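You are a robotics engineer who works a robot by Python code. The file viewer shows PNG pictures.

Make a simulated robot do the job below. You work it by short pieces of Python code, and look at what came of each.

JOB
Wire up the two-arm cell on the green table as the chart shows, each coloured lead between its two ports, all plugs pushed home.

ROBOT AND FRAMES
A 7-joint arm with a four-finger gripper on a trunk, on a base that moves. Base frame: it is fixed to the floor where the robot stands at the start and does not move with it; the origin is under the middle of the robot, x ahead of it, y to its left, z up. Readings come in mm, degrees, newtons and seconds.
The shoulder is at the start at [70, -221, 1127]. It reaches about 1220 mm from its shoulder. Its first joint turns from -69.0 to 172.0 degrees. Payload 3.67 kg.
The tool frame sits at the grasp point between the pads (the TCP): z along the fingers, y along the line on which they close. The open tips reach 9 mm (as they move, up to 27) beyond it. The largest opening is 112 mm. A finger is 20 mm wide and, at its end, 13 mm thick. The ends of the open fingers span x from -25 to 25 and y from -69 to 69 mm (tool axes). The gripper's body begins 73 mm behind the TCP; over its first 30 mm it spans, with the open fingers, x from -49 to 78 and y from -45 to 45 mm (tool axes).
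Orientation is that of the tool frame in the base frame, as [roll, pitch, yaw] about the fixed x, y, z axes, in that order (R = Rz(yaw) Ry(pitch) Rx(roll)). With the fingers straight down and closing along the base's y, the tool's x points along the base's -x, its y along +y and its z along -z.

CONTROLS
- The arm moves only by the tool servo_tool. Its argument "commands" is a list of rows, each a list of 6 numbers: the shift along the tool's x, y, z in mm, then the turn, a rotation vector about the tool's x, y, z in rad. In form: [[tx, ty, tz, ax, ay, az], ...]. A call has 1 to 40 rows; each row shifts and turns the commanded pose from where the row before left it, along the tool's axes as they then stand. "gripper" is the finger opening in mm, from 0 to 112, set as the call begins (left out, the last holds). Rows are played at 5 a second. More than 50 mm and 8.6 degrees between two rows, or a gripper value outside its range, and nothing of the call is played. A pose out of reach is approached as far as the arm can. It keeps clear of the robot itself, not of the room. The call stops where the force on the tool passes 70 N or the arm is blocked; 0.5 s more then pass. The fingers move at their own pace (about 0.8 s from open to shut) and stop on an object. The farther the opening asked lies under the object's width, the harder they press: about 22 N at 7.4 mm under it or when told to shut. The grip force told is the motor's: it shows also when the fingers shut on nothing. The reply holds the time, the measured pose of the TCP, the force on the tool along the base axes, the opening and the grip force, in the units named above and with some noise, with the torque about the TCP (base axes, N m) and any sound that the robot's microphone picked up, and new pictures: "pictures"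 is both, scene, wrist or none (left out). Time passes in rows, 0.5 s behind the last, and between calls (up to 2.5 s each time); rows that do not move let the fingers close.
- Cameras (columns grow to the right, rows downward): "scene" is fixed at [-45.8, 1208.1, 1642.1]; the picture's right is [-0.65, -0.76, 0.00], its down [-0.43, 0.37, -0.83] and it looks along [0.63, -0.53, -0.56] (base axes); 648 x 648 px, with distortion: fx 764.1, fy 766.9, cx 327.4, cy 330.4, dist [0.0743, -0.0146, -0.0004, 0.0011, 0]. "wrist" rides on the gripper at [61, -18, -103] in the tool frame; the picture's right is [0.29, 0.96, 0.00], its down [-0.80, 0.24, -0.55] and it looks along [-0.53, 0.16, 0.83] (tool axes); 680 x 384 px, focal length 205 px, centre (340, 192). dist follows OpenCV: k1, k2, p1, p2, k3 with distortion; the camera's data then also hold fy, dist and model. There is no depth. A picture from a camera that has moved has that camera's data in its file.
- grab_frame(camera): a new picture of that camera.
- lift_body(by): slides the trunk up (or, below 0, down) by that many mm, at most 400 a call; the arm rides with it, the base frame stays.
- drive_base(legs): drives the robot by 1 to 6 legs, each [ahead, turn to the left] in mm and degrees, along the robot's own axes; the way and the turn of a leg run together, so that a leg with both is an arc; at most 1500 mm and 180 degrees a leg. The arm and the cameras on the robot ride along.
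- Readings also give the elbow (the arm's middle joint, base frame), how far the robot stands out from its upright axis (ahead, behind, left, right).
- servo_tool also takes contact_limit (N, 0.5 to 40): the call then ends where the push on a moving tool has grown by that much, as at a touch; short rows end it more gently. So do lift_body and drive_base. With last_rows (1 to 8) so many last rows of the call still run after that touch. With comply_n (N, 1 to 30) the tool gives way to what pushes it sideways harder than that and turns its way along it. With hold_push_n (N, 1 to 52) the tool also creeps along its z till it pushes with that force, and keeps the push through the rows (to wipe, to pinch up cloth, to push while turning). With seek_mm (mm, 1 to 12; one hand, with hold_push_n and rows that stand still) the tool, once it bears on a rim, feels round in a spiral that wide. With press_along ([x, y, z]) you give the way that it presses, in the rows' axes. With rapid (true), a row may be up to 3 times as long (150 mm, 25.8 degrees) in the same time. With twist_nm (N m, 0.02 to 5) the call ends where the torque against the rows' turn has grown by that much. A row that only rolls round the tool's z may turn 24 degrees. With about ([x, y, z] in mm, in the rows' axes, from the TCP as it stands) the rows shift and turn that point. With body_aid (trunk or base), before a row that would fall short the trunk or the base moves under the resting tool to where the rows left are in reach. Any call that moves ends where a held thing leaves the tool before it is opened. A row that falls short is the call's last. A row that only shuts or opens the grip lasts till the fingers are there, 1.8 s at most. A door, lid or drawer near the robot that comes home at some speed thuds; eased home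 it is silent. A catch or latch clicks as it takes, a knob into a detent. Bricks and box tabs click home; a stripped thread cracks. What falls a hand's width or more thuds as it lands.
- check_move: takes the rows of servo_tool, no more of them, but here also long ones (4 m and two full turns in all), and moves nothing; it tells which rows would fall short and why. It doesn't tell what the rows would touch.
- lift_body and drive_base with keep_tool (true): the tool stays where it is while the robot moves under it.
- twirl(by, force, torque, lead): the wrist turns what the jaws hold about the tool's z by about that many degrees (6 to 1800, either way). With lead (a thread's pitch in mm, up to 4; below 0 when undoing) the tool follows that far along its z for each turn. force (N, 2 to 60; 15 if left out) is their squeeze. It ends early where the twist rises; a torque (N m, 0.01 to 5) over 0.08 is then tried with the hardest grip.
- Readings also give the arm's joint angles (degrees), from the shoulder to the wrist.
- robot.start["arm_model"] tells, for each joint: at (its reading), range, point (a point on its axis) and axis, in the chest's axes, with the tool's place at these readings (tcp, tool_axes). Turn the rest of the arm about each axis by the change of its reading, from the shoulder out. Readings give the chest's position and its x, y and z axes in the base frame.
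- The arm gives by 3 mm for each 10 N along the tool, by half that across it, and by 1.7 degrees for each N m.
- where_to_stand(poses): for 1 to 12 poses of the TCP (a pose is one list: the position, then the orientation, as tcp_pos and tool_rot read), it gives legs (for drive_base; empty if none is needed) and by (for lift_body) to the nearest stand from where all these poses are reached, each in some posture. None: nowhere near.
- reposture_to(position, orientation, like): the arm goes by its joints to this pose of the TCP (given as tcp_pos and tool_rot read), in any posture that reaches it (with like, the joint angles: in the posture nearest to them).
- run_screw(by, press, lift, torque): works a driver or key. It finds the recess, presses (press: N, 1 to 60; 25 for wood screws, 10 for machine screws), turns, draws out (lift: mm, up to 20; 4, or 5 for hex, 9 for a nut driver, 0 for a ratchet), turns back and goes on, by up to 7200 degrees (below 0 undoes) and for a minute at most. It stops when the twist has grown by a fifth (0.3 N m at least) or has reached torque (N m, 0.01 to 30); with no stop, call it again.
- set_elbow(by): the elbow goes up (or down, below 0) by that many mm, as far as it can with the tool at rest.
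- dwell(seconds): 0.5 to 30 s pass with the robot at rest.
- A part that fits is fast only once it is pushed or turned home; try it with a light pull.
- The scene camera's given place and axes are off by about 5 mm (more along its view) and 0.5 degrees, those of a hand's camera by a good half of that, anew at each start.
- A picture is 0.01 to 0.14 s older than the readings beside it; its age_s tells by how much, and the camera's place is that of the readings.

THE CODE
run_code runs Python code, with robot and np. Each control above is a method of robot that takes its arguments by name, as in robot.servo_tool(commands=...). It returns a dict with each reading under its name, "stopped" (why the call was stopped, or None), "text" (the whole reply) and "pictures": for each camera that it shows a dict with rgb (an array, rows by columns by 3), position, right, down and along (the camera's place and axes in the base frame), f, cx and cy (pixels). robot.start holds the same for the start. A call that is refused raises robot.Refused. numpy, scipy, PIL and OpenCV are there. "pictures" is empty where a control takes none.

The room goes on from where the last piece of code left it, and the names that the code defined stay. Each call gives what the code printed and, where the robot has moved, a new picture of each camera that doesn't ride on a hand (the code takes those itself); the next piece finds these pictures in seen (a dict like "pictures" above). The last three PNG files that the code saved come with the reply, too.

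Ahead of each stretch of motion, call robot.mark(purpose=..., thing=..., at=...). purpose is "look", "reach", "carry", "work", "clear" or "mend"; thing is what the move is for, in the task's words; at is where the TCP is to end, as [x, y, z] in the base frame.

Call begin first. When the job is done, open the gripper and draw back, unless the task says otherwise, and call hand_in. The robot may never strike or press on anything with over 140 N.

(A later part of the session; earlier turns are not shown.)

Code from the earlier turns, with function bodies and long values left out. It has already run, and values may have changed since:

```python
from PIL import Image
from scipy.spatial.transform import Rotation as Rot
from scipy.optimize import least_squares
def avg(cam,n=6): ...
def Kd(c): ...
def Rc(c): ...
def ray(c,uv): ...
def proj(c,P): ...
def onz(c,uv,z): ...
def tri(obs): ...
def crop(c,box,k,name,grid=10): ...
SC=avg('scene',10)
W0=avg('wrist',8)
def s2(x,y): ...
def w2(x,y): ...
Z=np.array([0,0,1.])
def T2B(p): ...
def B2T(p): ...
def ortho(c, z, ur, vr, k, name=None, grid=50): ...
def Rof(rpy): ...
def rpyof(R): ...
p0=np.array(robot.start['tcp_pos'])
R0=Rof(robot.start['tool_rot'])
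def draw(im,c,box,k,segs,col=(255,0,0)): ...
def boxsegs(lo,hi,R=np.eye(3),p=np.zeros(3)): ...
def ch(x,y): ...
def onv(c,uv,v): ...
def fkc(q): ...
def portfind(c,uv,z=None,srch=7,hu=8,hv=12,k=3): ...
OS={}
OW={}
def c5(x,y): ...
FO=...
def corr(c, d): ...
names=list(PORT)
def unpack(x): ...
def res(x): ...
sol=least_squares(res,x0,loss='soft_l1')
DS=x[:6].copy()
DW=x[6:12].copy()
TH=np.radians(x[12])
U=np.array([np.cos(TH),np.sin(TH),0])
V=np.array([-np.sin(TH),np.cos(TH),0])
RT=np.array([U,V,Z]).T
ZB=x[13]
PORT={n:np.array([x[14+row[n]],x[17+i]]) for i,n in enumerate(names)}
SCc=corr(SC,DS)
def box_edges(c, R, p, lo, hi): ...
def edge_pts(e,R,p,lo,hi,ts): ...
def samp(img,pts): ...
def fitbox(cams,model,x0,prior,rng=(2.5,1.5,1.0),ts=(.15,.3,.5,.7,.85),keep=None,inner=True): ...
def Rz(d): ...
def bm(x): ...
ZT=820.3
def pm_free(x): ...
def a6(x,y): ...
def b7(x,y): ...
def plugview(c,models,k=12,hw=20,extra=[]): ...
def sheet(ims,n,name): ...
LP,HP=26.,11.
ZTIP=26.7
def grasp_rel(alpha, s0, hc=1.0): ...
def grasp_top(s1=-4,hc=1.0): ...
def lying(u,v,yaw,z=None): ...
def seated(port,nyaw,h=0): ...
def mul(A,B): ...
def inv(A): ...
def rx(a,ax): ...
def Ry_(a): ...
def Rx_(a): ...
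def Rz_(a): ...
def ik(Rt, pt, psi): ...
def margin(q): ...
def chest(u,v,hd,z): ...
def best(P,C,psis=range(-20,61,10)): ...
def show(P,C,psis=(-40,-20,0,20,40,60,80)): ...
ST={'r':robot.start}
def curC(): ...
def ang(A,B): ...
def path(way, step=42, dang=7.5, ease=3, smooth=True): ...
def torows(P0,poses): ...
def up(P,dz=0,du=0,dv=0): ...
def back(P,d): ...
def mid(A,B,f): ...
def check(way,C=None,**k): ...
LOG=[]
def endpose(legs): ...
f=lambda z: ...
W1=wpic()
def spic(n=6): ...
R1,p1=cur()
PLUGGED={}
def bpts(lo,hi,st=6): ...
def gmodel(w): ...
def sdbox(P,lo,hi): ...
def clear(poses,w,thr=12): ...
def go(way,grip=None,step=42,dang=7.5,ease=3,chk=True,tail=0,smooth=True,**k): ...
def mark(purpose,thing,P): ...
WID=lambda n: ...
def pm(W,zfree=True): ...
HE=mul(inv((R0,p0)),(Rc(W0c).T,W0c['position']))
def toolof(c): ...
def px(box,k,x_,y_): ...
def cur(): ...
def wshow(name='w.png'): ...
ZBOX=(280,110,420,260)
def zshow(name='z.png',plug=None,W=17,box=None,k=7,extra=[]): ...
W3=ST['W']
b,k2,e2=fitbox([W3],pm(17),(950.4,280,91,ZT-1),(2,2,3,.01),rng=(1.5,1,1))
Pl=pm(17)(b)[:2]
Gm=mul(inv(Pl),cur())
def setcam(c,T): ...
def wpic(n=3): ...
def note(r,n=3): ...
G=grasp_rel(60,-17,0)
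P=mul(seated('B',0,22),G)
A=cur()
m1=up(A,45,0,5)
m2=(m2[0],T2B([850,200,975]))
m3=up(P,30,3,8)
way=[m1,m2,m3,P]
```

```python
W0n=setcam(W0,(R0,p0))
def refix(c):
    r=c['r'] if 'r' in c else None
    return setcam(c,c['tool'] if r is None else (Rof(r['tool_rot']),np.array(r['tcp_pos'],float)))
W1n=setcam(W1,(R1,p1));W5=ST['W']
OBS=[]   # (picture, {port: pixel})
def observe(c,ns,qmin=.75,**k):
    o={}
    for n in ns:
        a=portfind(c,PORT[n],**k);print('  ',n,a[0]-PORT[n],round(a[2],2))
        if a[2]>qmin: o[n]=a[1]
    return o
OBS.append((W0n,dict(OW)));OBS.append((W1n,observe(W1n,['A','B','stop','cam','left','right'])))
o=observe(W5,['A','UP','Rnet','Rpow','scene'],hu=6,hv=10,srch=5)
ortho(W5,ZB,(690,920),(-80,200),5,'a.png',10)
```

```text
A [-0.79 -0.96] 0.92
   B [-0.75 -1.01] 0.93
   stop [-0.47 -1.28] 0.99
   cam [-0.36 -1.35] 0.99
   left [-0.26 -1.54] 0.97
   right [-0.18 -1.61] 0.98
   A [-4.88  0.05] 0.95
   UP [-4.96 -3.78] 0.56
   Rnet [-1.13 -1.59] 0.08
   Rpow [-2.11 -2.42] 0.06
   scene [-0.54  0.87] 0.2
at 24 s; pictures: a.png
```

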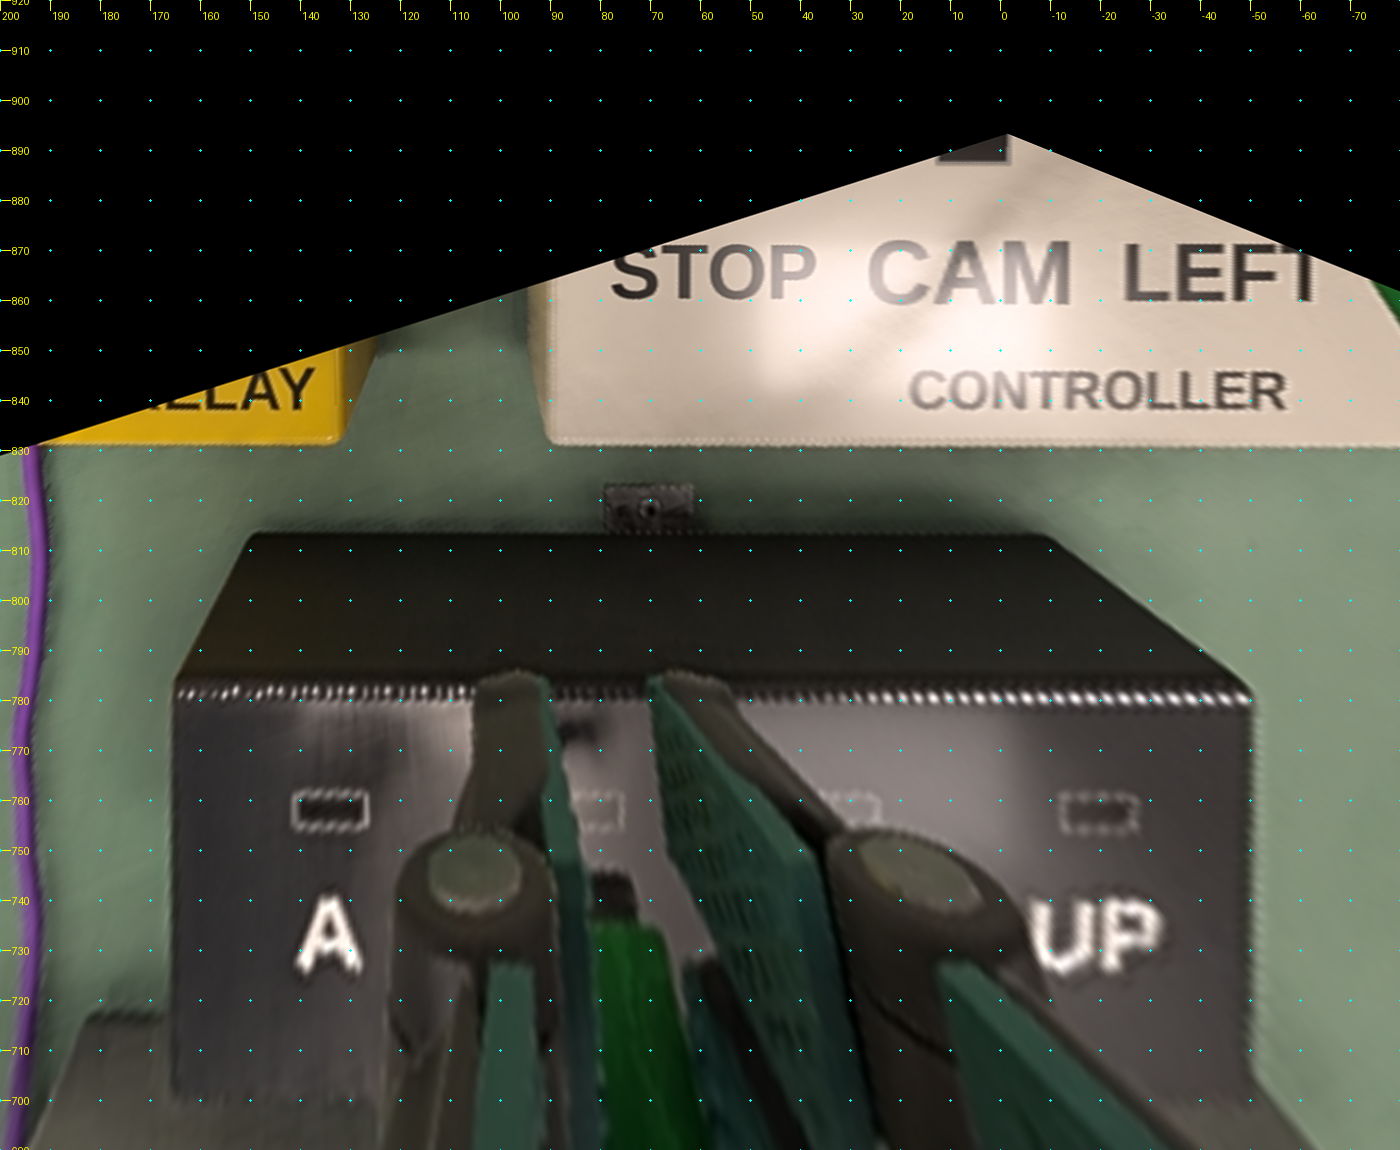

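```python
o={'A':o['A'],'UP':proj(W5,T2B([757.7,-19.6,ZB]))}
OBS.append((W5,o))
FO2=[((15,1,1),px((270,110),6,626,203)),((15,-1,1),px((270,110),6,562,343)),((-15,1,1),px((270,110),6,532,423)),((-15,-1,1),px((270,110),6,482,540)),((15,1,-1),px((270,110),6,384,124))]
HE0=HE
def se3(d): return Rot.from_rotvec(np.radians(d[3:6])).as_matrix(),np.array(d[:3],float)
def camat(T,H,c):
    c=dict(c);R,p=mul(T,H);c['position']=p;c['right'],c['down'],c['along']=R.T;return c
def BA(extra=None):
    global HE,DS,ZB,PORT,TH,U,V,RT,SCc,XB
    n=len(OBS)
    def res(x):
        cs=corr(SC,x[:6]);H=mul(HE0,se3(x[6:12]));P=unpack(x);r=[]
        r+=list(((proj(cs,np.array([P[k] for k in OS]))-np.array(list(OS.values())))/0.15).ravel())
        for i,(c,o) in enumerate(OBS):
            d=x[39+6*i:45+6*i];cw=camat(mul(c['tool'],se3(d)),H,c)
            r+=list(((proj(cw,np.array([P[k] for k in o]))-np.array(list(o.values())))/0.2).ravel())
            r+=list(d[:3]/([1.5,1.5,.4] if i==0 else .4))+list(d[3:]/([.1,.1,.2] if i==0 else .1))
        cw=camat((np.eye(3),np.zeros(3)),H,W0)
        r+=list(((proj(cw,np.array([[xc+sx*x[35],sy*x[37],x[36]] for (xc,sx,sy),uv in FO]))-np.array([f[1] for f in FO]))/0.5).ravel())
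        r+=list(((proj(cw,np.array([[xc+sx*x[35],sy*(x[37]-42.25),x[38]] for (xc,sx,sy),uv in FO2]))-np.array([f[1] for f in FO2]))/0.6).ravel())
        r+=list(x[:3]/np.array([5,5,8]))+list(x[3:6]/0.5)+list(x[6:9]/3)+list(x[9:12]/0.3)
        r+=[(x[35]-9.7)/.4,(x[36]-9)/.7,(x[37]-55.9)/.4,(x[38]-26.7)/.5]
        v=dict(zip(names,x[17:35]))
        for a,b in[('A','B'),('B','C'),('C','UP'),('stop','cam'),('cam','left'),('left','right'),('supA','supB'),('Rnet','Rpow'),('Lnet','Lpow')]: r.append((v[a]-v[b]-50)/.05)
        r+=[(v['supA']-v['Rnet'])/.1,(v['Lnet']-v['Rnet'])/.1,(x[14]+x[16]-2*x[15])/.1]
        return np.array(r)
    x0=np.r_[XB,np.zeros(39+6*n-len(XB))]
    s_=least_squares(res,x0,loss='soft_l1');x=s_.x;XB=x
    sd=np.sqrt(np.diag(np.linalg.inv(s_.jac.T@s_.jac)))
    print('scene',x[:6],'he',x[6:12],sd[6:12]);print('th,zb,rows',x[12:17],sd[12:17],'fing',x[35:39],'rms',np.sqrt(np.mean(s_.fun**2)).round(2));print(x[39:].reshape(-1,6))
    DS=x[:6].copy();HE=mul(HE0,se3(x[6:12]));ZB=x[13];SCc=corr(SC,DS)
    P=unpack(x);PORT={k:B2T(P[k])[:2] for k in names};print({k:v.round(1).tolist() for k,v in PORT.items()},HE[1])
XB=np.r_[DS,np.zeros(6),sol.x[12:38],26.7]
BA()
ST['W']=W5=setcam(W5,W5['tool'])
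```

```text
scene [-2.98  7.08  6.34 -0.06 -0.38  0.15] he [-0.15  0.27 -0.62  0.05  0.06 -0.  ] [0.29 0.39 0.64 0.11 0.1  0.09]
th,zb,rows [ 16.64 859.97 631.92 761.66 891.41] [0.11 0.76 0.59 0.58 0.67] fing [ 9.75  8.71 56.21 26.72] rms 0.51
[[-0.23 -0.49 -0.56 -0.05 -0.01 -0.11]
 [ 0.03  0.05 -0.07  0.04  0.01  0.04]
 [ 0.23  0.02  0.47  0.04  0.01 -0.06]]
{'scene': [631.7, 168.0], 'lcam': [631.8, 57.6], 'rcam': [632.0, -51.9], 'supA': [632.3, -221.9], 'supB': [632.3, -271.9], 'A': [761.5, 133.4], 'B': [761.5, 83.4], 'C': [761.6, 33.4], 'UP': [761.7, -16.6], 'Rnet': [762.0, -221.7], 'Rpow': [762.1, -271.7], 'relay': [891.2, 173.4], 'stop': [891.3, 58.7], 'cam': [891.4, 8.7], 'left': [891.5, -41.3], 'right': [891.6, -91.3], 'Lnet': [891.7, -221.5], 'Lpow': [891.8, -271.5]} [  64.43  -21.4  -105.09]
at 24 s; pictures: none, as the robot has not moved
```

```python
ZT=821.4;LP=25.5
TIP={'usb':(8,12,4.5),'net':(13,12,8),'dc':(9.5,5.5,5.5),'jack':(14,3.5,3.5)}
KIND={'green':'usb','white':'usb','blue':'usb','purple':'usb','yellow':'net','orange':'net','red':'dc','black':'dc','pink':'jack'}
BW={'usb':18.,'net':18.,'dc':12.,'jack':12.}
RIM={'usb':(7,15),'net':(10.5,15),'dc':(7.5,7.5),'jack':(5.5,5.5)}
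def plugsegs(Pl,kind,c=None):
    W=BW[kind];tl,tw,th=TIP[kind];R,p=Pl;c=c or ST['W'];sg=[]
    for lo,hi in[((-LP,-W/2,-HP/2),(0,W/2,HP/2)),((0,-tw/2,-th/2),(tl,tw/2,th/2))]:
        lo,hi=np.array(lo),np.array(hi);sg+=[tuple(edge_pts(e,R,p,lo,hi,[0,1])) for e in box_edges(c,R,p,lo,hi)]
    return sg+[(p+R@[-LP,0,0],p+R@[-LP-10,0,0])]
def portsegs(n,kind):
    a,b=RIM[kind];return boxsegs((-a/2,-b/2,0),(a/2,b/2,1e-6),RT,T2B([*PORT[n],ZB]))
def aim(Pl,kind,port=None,k=9,name='z.png',gam=.7,c=None,hw=38,hh=46):
    c=c or ST['W'];ce=proj(c,Pl[1]-Pl[0][:,0]*2);box=(int(ce[0]-hw),int(ce[1]-hh),int(ce[0]-hw)+2*hw,int(ce[1]-hh)+2*hh)
    im=crop(c,box,k,None,10);im=Image.fromarray((255*(np.array(im)/255.)**gam).astype(np.uint8));im2=im.copy()
    draw(im2,c,box,k,plugsegs(Pl,kind,c),(0,255,255))
    if port: draw(im2,c,box,k,portsegs(port,kind),(255,0,0))
    sheet([im,im2],2,name);return box
print(aim(mul(cur(),inv(G)),'usb','B'))
S=spic();print(aim(mul(cur(),inv(G)),'usb','B',c=S,name='s.png',k=12,hw=28,hh=30))
```

```text
(299, 130, 375, 222)
(411, 281, 467, 341)
at 24 s; pictures: z.png, s.png
```

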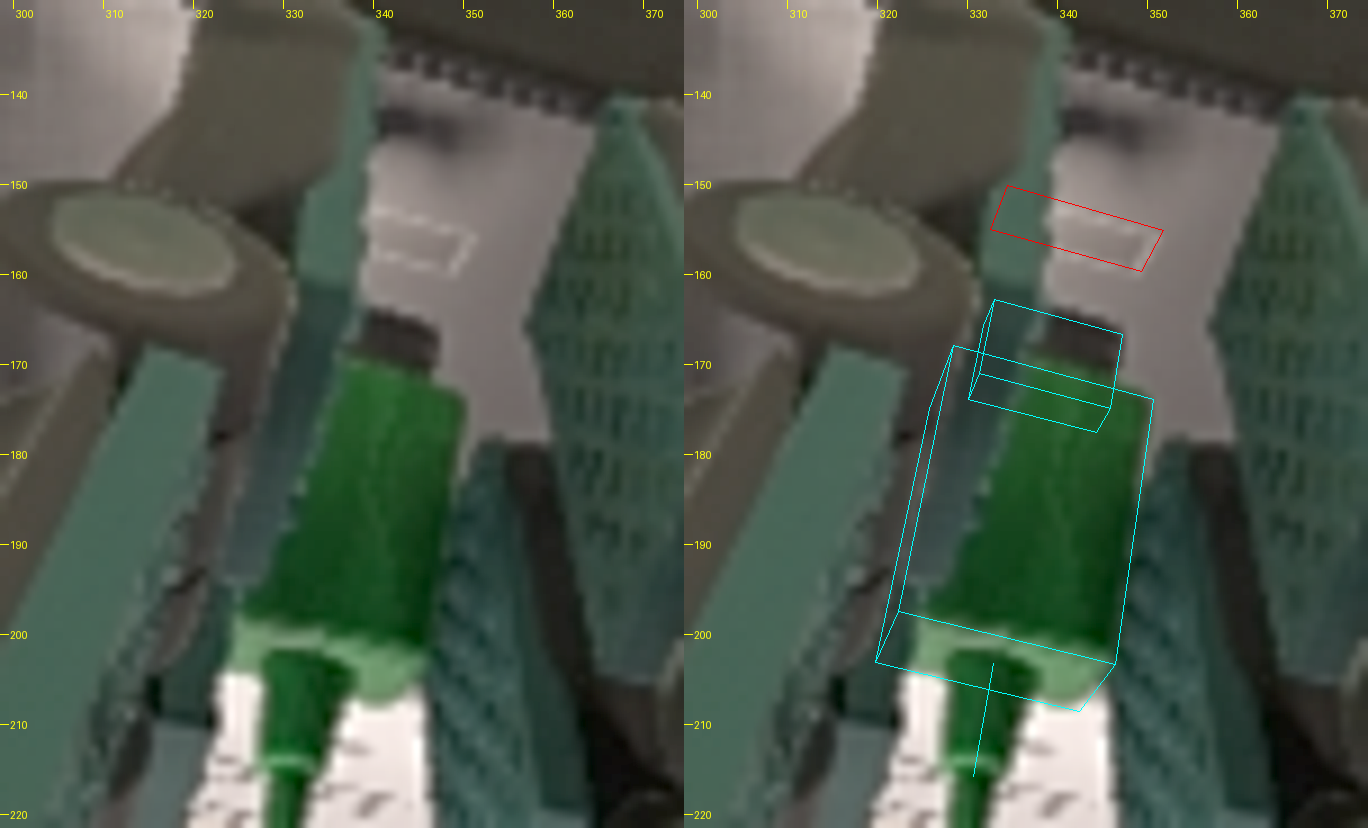

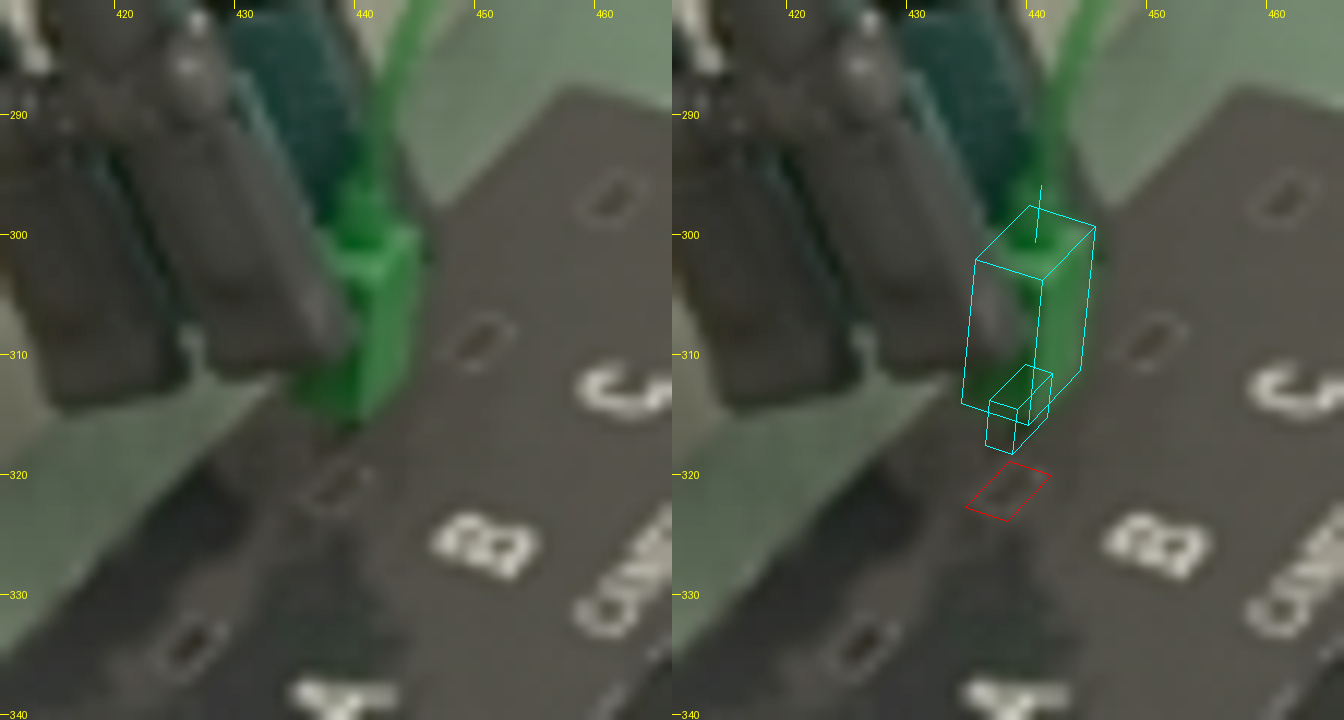

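```python
def plugh(G,port):
    Pl=mul(cur(),inv(G));d=B2T(Pl[1])-[*PORT[port],ZB];print('   plug face rel. port',d);return d
def sound(r): return [l for l in r['text'].split('\n') if 'sound' in l or 'click' in l]
off=(-1.1,.4)
def at(port,ny,h,G,off=(0,0)): return up(mul(seated(port,ny,h),G),0,*off)
mark('work','green lead into CAMERA HUB B',at('B',0,0,G,off))
r=go([at('B',0,12,G,off),at('B',0,-1,G,off)],step=3,ease=0,smooth=False,contact_limit=8)
plugh(G,'B');aim(mul(cur(),inv(G)),'usb','B');print(r['text'])
```

```text
t 26.0 tcpT [791.92  83.52 891.6 ] F [-1.15  0.34 -0.2 ] M [0.02 0.01 0.02] open 17.9 gf 22.1 q [112 -13 -31  86  33 -70 152] stop stopped in row 7: the force on the tool changed by as much as was asked; the commanded pose now lies on the row's line, as far along as the tool got ["stopped in row 7: the force on the tool changed by as much as was asked; the commanded pose now lies on the row's line, as far along as the tool got"]
   rows 7 err [ 1.99 -0.32  5.01] [ 0.13 -0.2   0.22]
   plug face rel. port [0.79 0.21 4.12]
clock: 26.0
tcp_pos: [735.3, 305.7, 891.6]
tool_rot: [-180.0, 30.2, 16.3]
force: [-1.2, 0.0, -0.2]
moment: [0.02, 0.02, 0.02]
opening: 17.9
gripper_force: 22.1
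joint angles: [112.3, -13.3, -31.3, 85.9, 33.3, -69.8, 152.3]
elbow: [505.3, 440.6, 1413.9]
joints allow a turn about the tool's z of: [30.0, -360.0]
trunk travel left (down, up): [-696.0, 144.0]
robot x, y, heading: [-49.3, 345.5, 22.2]
stands out: [895.0, 280.0, 300.0, 409.0]
chest position: [-51.7, 346.1, 1247.0]
chest axes: [[0.9267, 0.3758, -0.0002], [-0.3758, 0.9267, 0.0002], [0.0002, -0.0001, 1.0]]
stopped in row 7: the force on the tool changed by as much as was asked; the commanded pose now lies on the row's line, as far along as the tool got
at 26 s; pictures: scene, z.png
```

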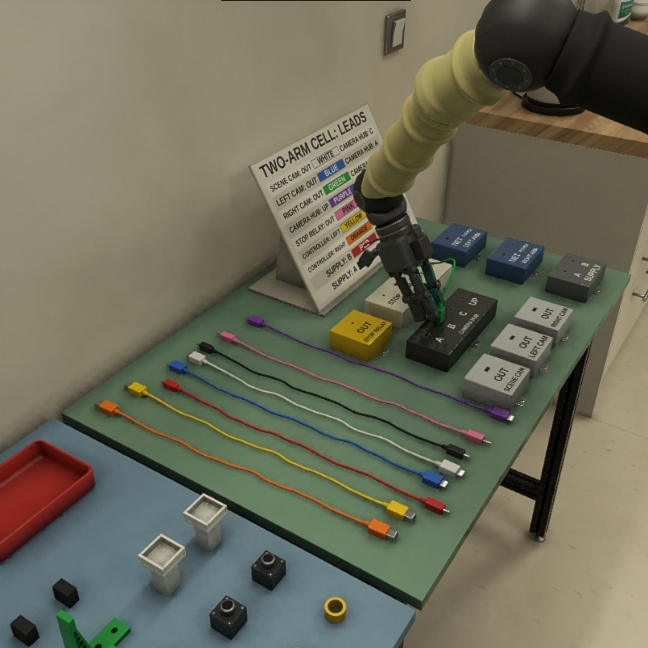

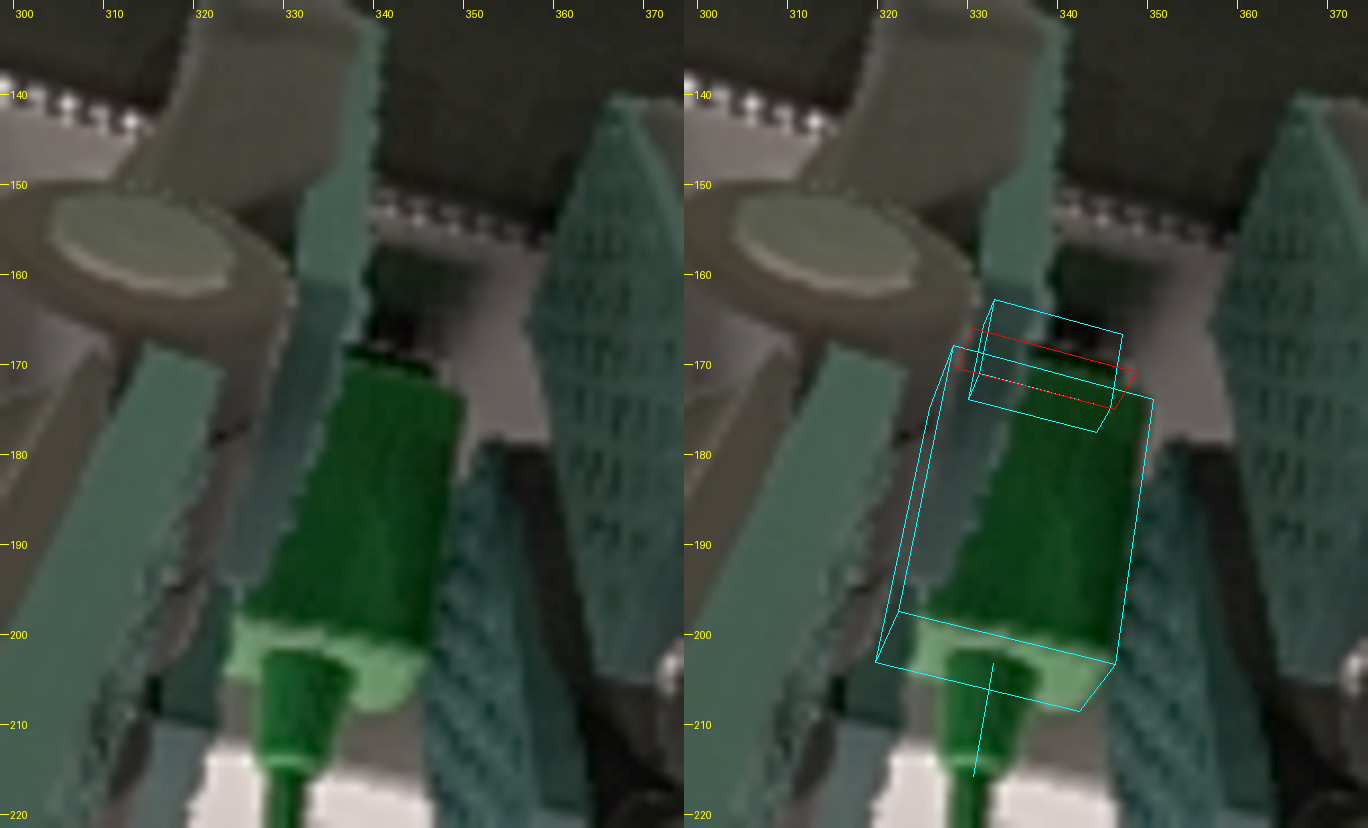

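```python
def push(F,n=6,**k):
    d=cur()[0].T@(-Z)
    return note(robot.servo_tool(commands=[[0.]*6]*n,hold_push_n=F,press_along=[float(t) for t in d],**k))
r=push(16)
plugh(G,'B');aim(mul(cur(),inv(G)),'usb','B');S=spic();aim(mul(cur(),inv(G)),'usb','B',c=S,name='s.png',k=12,hw=28,hh=30)
```

```text
t 27.3 tcpT [790.73  82.31 888.6 ] F [-3.68  1.3  16.5 ] M [-0.02  0.37 -0.01] open 17.9 gf 21.6 q [112 -13 -31  85  33 -70 153] stop None ['mean force: [-2.86, -0.18, 10.96]', 'heard: snap']
   plug face rel. port [-0.5  -1.07  1.22]
at 27 s; pictures: scene, z.png, s.png
```

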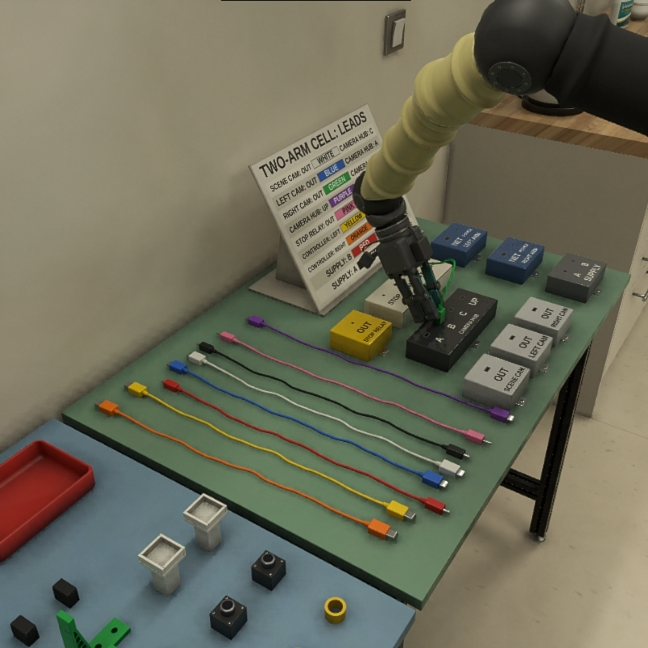

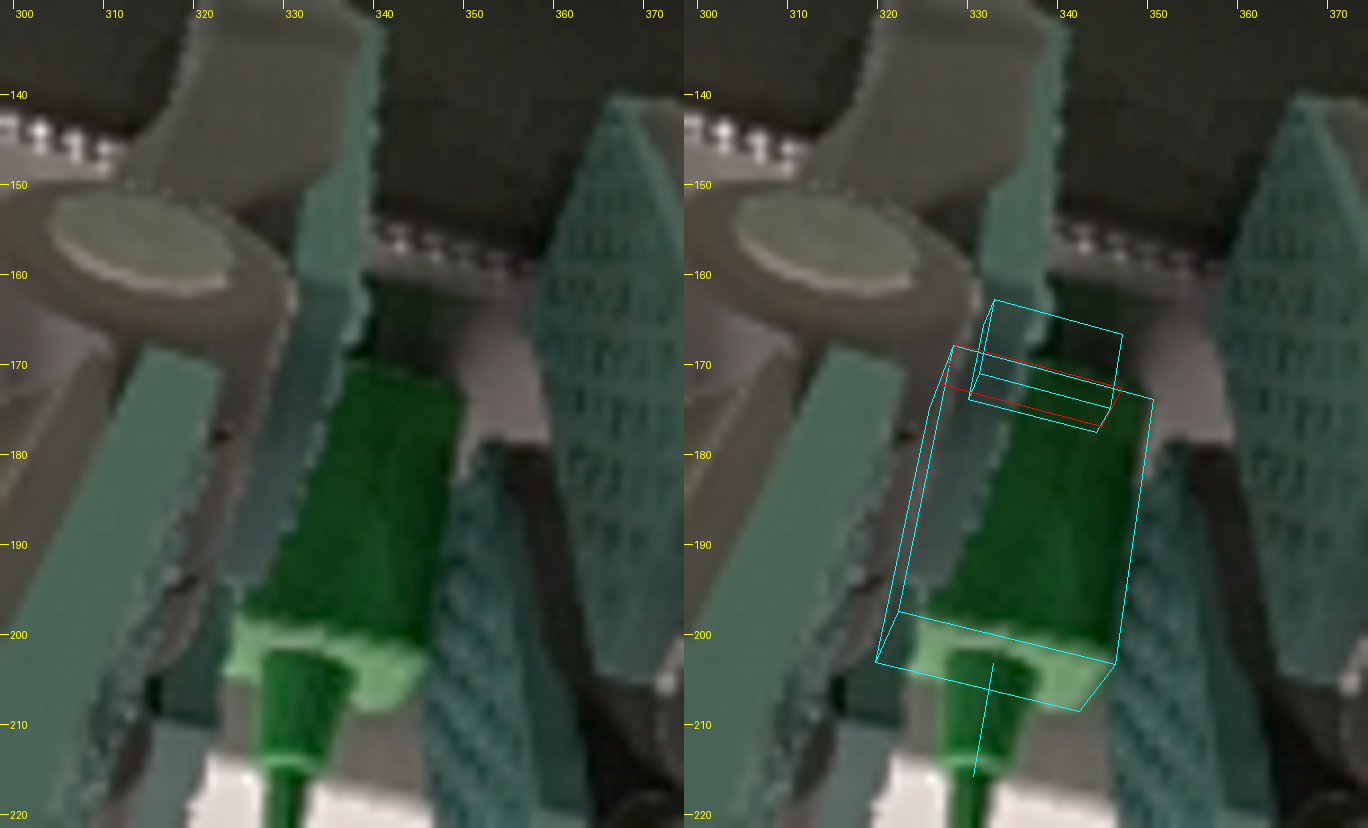

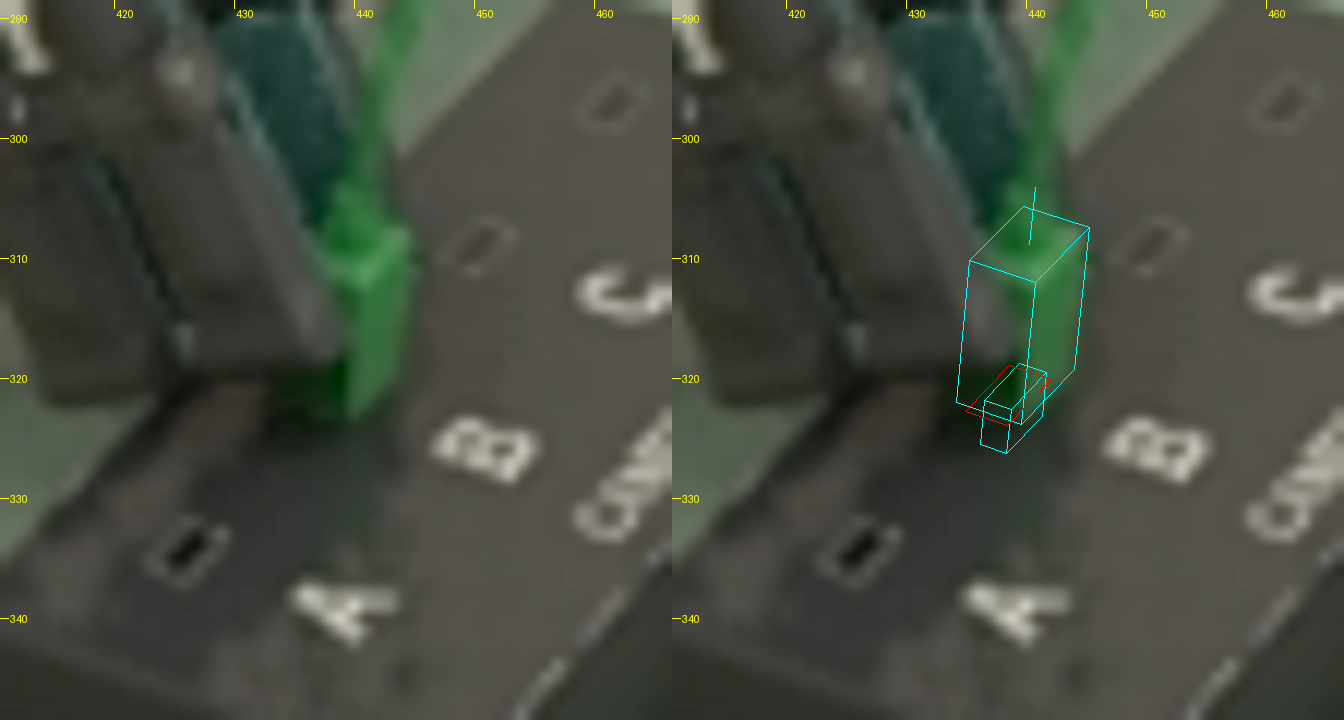

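```python
def shift(dz,n=2,tail=2,du=0,dv=0,**k):
    d=cur()[0].T@T2B([du,dv,dz])/n
    return note(robot.servo_tool(commands=[[*map(float,d),0,0,0]]*n+[[0.]*6]*tail,**k))
r=shift(5.2);plugh(G,'B')
```

```text
t 28.2 tcpT [790.51  82.27 888.7 ] F [-0.88 -0.16  2.9 ] M [0.   0.11 0.  ] open 17.9 gf 21.7 q [112 -13 -31  86  33 -69 152] stop None ['mean force: [-2.16, 0.1, 3.15]']
   plug face rel. port [-0.53 -1.09  1.11]
at 28 s; pictures: scene
```

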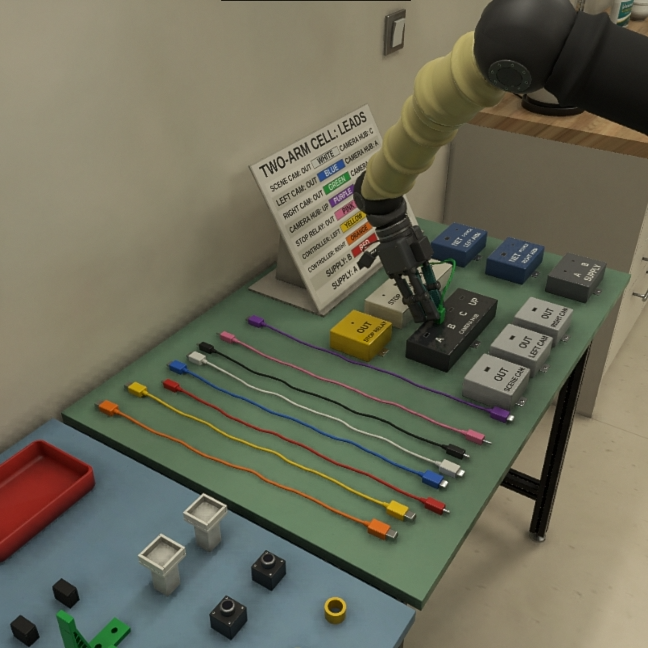

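```python
r=shift(2.5,1,2);d=plugh(G,'B')
if d[2]<2.5:
    PLUGGED['B']='green'
    A=cur();E=up(A,110,35,0)
    mark('clear','green lead',E)
    rows=[[0.]*6]*2+torows(A,path([A,up(A,35,10),E],30))
    note(robot.servo_tool(commands=rows,gripper=30))
    wshow();S=spic();crop(S,(330,190,560,370),6,'s.png')
```

```text
t 28.9 tcpT [790.41  82.3  888.8 ] F [-1.95  0.47 -2.4 ] M [ 0.03 -0.01 -0.05] open 17.9 gf 22.3 q [112 -13 -31  86  34 -69 152] stop None ['mean force: [-0.93, 0.48, -1.53]']
   plug face rel. port [-0.57 -1.08  1.16]
t 31.1 tcpT [ 826.59   81.87 1000.4 ] F [-0.06 -0.19 -0.7 ] M [-0.    0.02 -0.01] open 30.0 gf 0.0 q [118 -14 -33  82  30 -79 154] stop None []
at 31 s; pictures: scene, w.png, s.png
```

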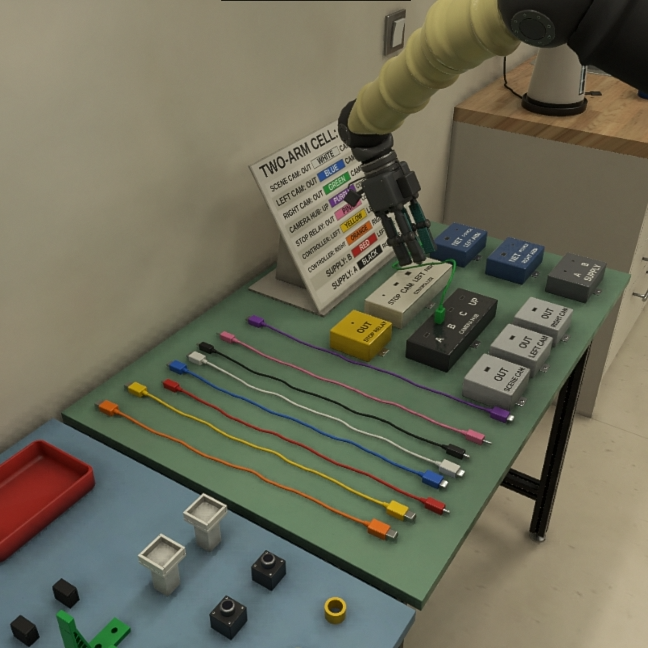

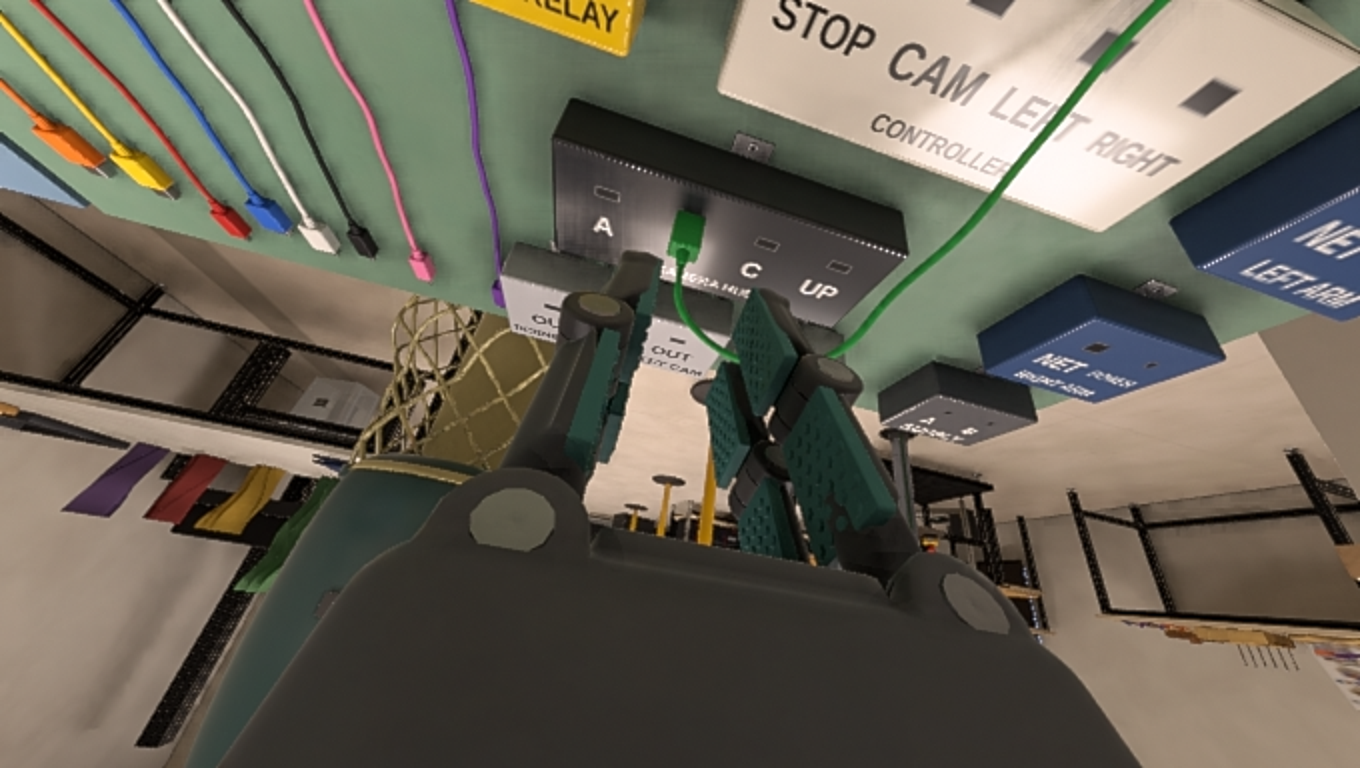

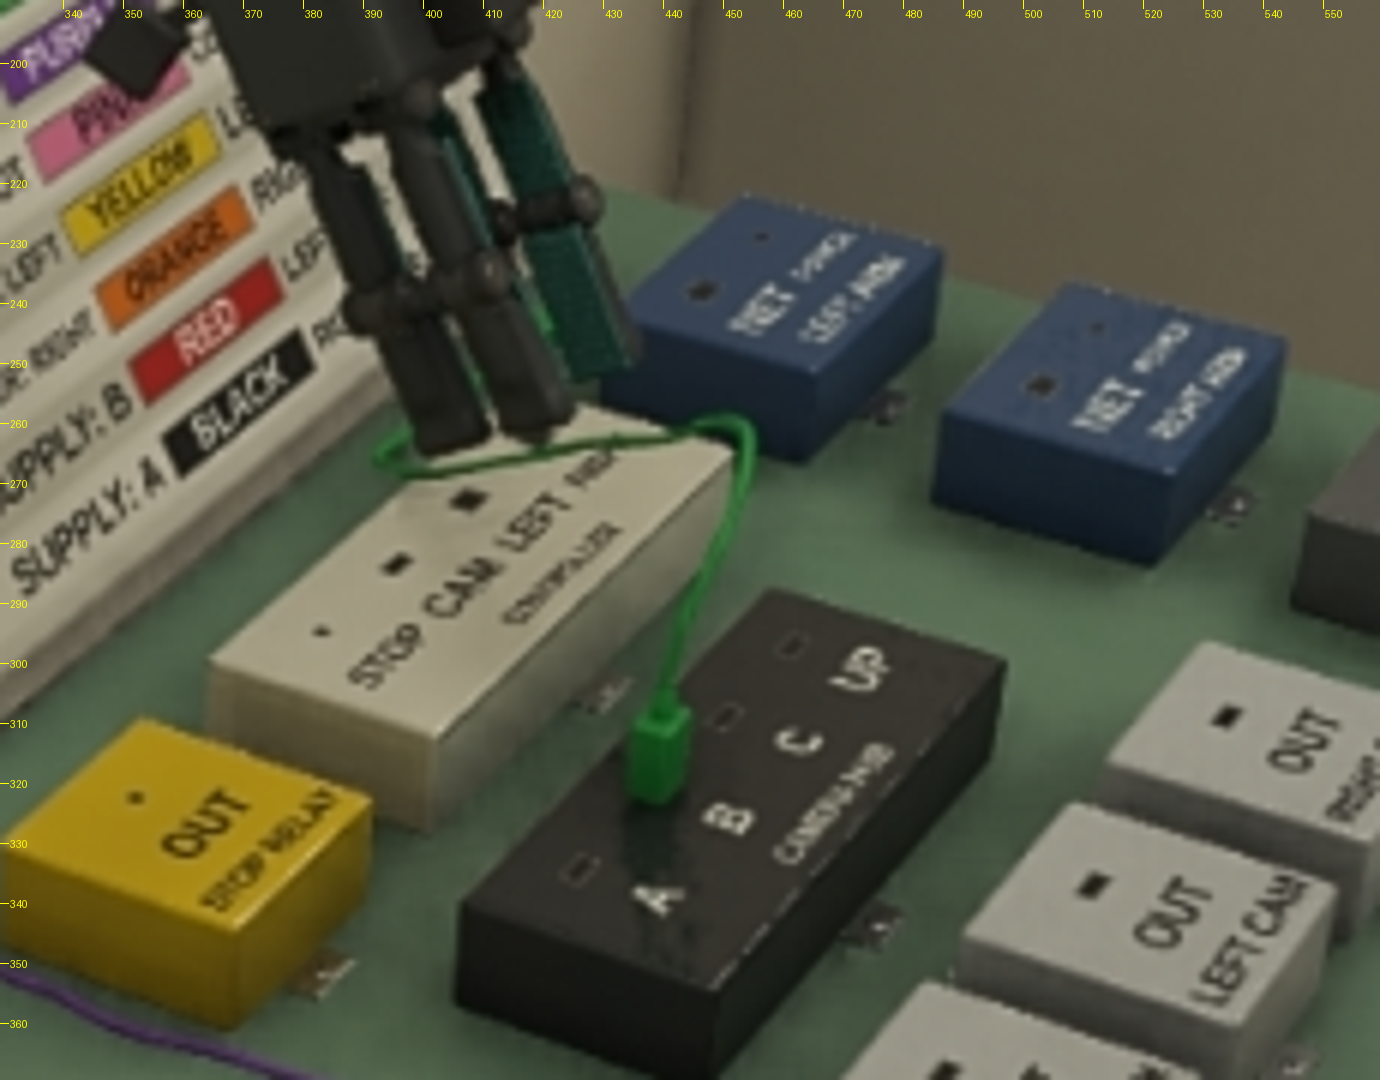

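```python
ST['cmd']=None
def start(): return ST['cmd'] if ST.get('cmd') is not None else cur()
_note=note
def note(r,n=3):
    ST['cmd']=None;return _note(r,n)
def go(way,grip=None,step=42,dang=7.5,ease=3,chk=True,tail=0,head=0,smooth=True,**k):
    A=start();ps=path([A]+list(way),step,dang,ease,smooth);rows=[[0.]*6]*head+torows(A,ps)+[[0.]*6]*tail
    assert len(rows)<=40,len(rows)
    if chk:
        t=robot.check_move(commands=rows)['text']
        if not t.startswith('every row'): print('NOT MOVED',len(rows),t);return None
    if grip is not None: k['gripper']=grip
    r=note(robot.servo_tool(commands=rows,**k))
    E=mul(inv(way[-1]),cur());print('   rows',len(rows),'err',B2T(cur()[1]-way[-1][1]),np.degrees(Rot.from_matrix(E[0]).as_rotvec()))
    if r['stopped'] is None and np.linalg.norm(E[1])<5: ST['cmd']=mid(way[-1],cur(),.5 if np.linalg.norm(r['force'])<2.5 else 0)
    return r
G=grasp_top(-4,0.6);Pl=lying(952.5,-237,-90);P=mul(Pl,G);pre=up(P,55)
m1=mid(cur(),pre,.55);m1=(m1[0],T2B([900,-110,1025]))
way=[m1,up(pre,50,-4,6),pre]
print(clear(path([cur()]+way)+[P],27,25))
mark('reach','green lead, second plug',P)
go(way,grip=27)
wshow();aim(Pl,'usb',k=8)
```

```text
{('finger', 'Larm'): 11.5, ('finger', 'table'): 0.6, ('finger', 'lip'): -0.0, ('finger', 'chart'): 2.1, ('link', 'Larm'): 3.5, ('link', 'chart'): 10.6}
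t 35.4 tcpT [ 952.16 -206.04  904.6 ] F [-0.57 -0.87 -1.2 ] M [-0.01  0.    0.02] open 27.2 gf 0.1 q [114  23 -17  63   8 -50  63] stop None []
   rows 16 err [-0.34  1.96  0.9 ] [ 0.3  -0.   -0.25]
at 35 s; pictures: scene, w.png, z.png
```

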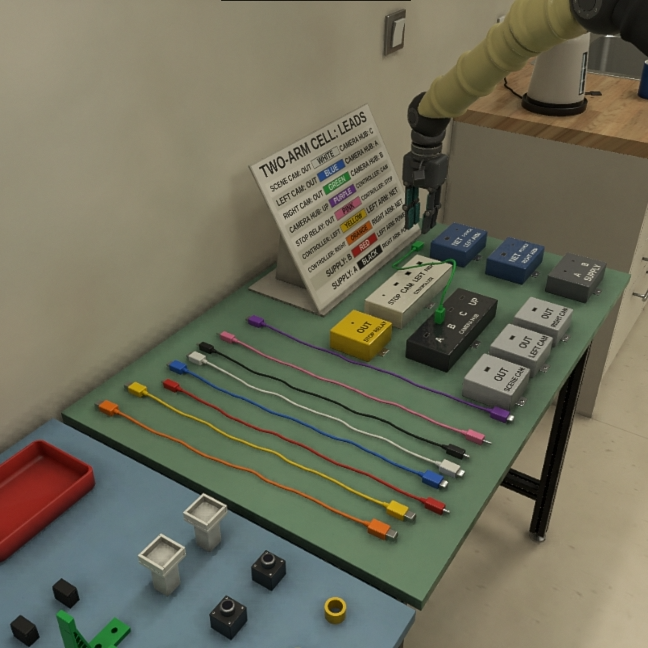

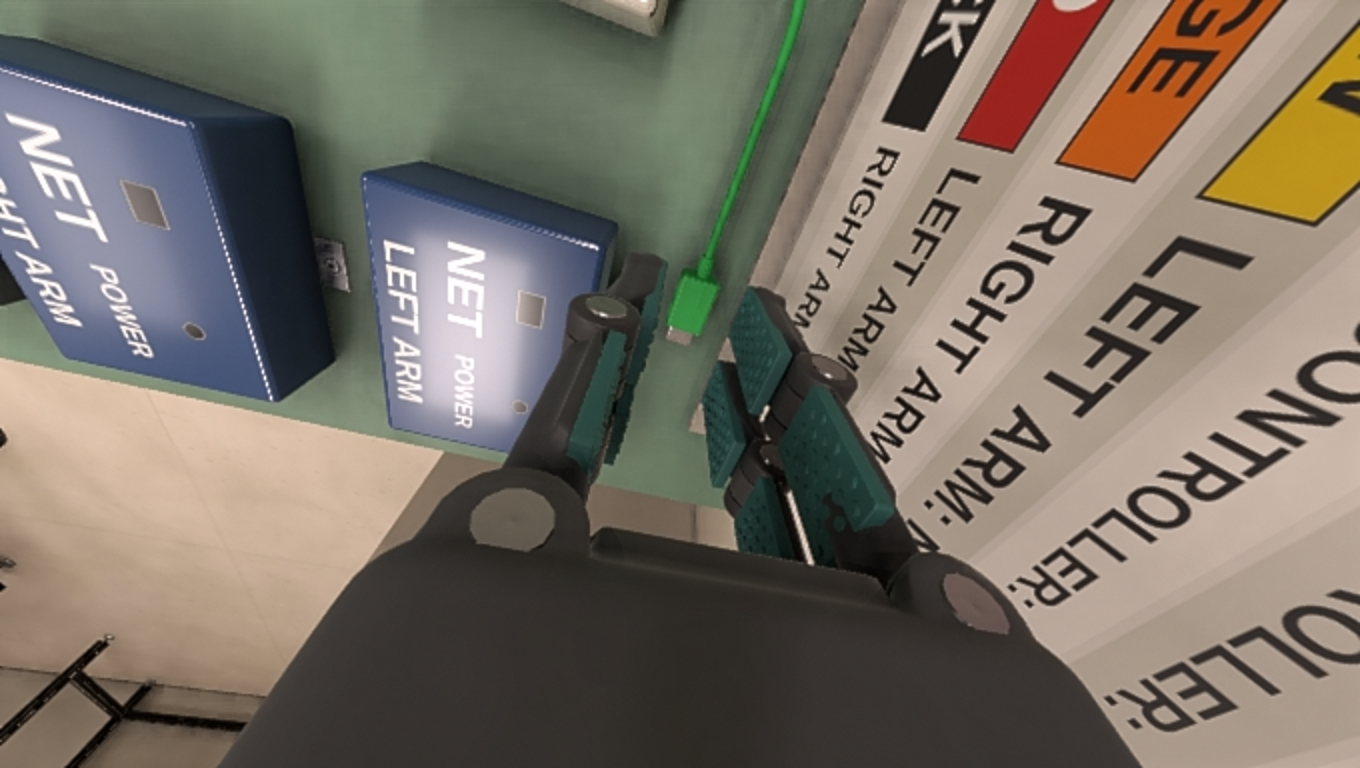

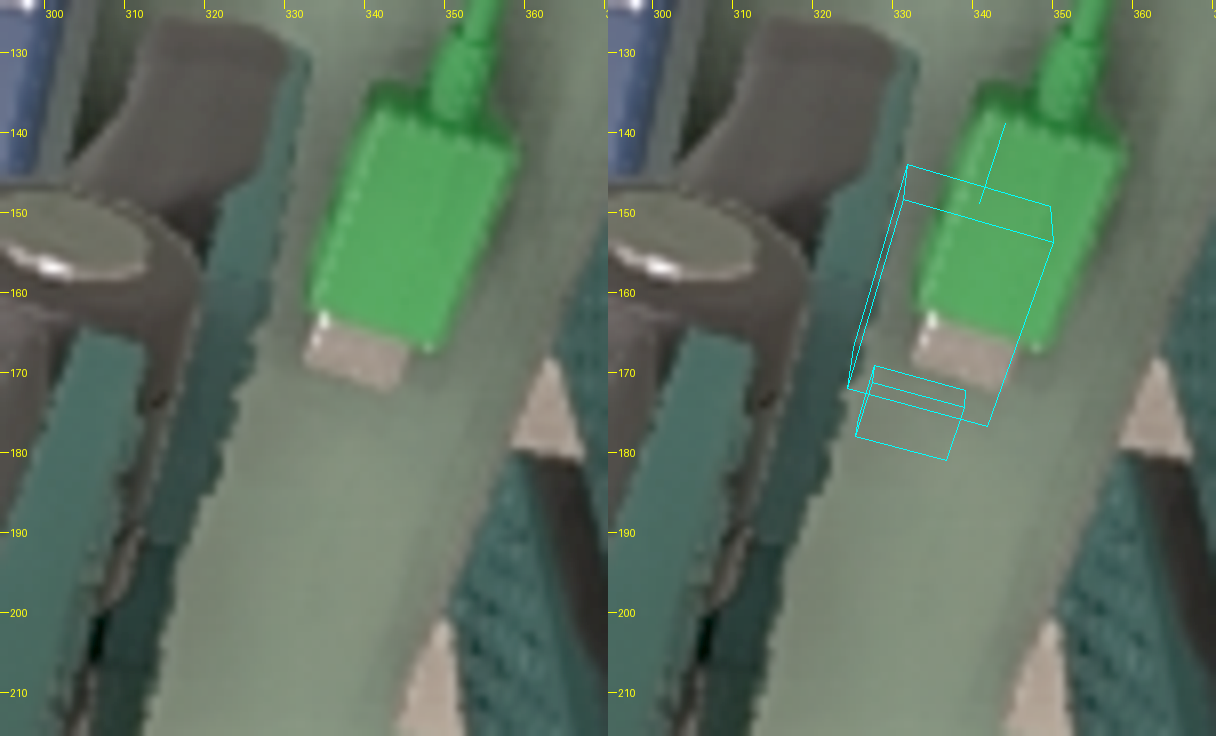

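```python
def pm6(W):
    def m(x):
        R=RT@Rot.from_euler('ZYX',[x[2],x[4],x[5]],degrees=True).as_matrix()
        return R,T2B([x[0],x[1],x[3]+HP/2]),np.array([-LP,-W/2+.3,-HP/2]),np.array([0,W/2-.3,HP/2])
    return m
def fitplug(cams,kind,x0,prior=(3,3,5,.5,2,2),rng=(2,1.5,1,1),**k):
    x0=np.r_[x0,[ZT,0,0][len(x0)-3:]]
    x,n,e=fitbox(cams,pm6(BW[kind]),x0,prior,rng=rng,**k);print('   fit',x,n,round(e,2));return pm6(BW[kind])(x)[:2],x
def guess(c,uv,yaw,z=None):
    P=B2T(onz(c,uv,(ZT if z is None else z)+HP));a=Rz(yaw)[:,0];return [P[0]+a[0]*LP/2,P[1]+a[1]*LP/2,yaw]
W6=ST['W'];S=spic()
Pl,xx=fitplug([W6],'usb',guess(W6,(346,152),-90))
Pl2,xx2=fitplug([W6,S],'usb',xx,(3,3,5,3,5,8),rng=(1,1))
aim(Pl,'usb',k=8);aim(Pl,'usb',c=S,name='s.png',k=16,hw=20,hh=16)
ortho(W6,ZT,(900,1020),(-300,-130),8,'a.png',10)
OBS.append((W6,observe(W6,['Rnet','Rpow','Lnet','Lpow'])))
```

```text
fit [ 956.69 -224.25  -90.51  821.5     0.27    8.56] 30 0.15
   fit [ 956.47 -224.74  -91.    820.74   -0.62    4.36] 74 0.18
   Rnet [0.96 0.67] 0.83
   Rpow [0.74 0.63] 0.8
   Lnet [1.27 0.53] 0.7
   Lpow [6.41 6.35] 0.28
at 35 s; pictures: z.png, s.png, a.png
```

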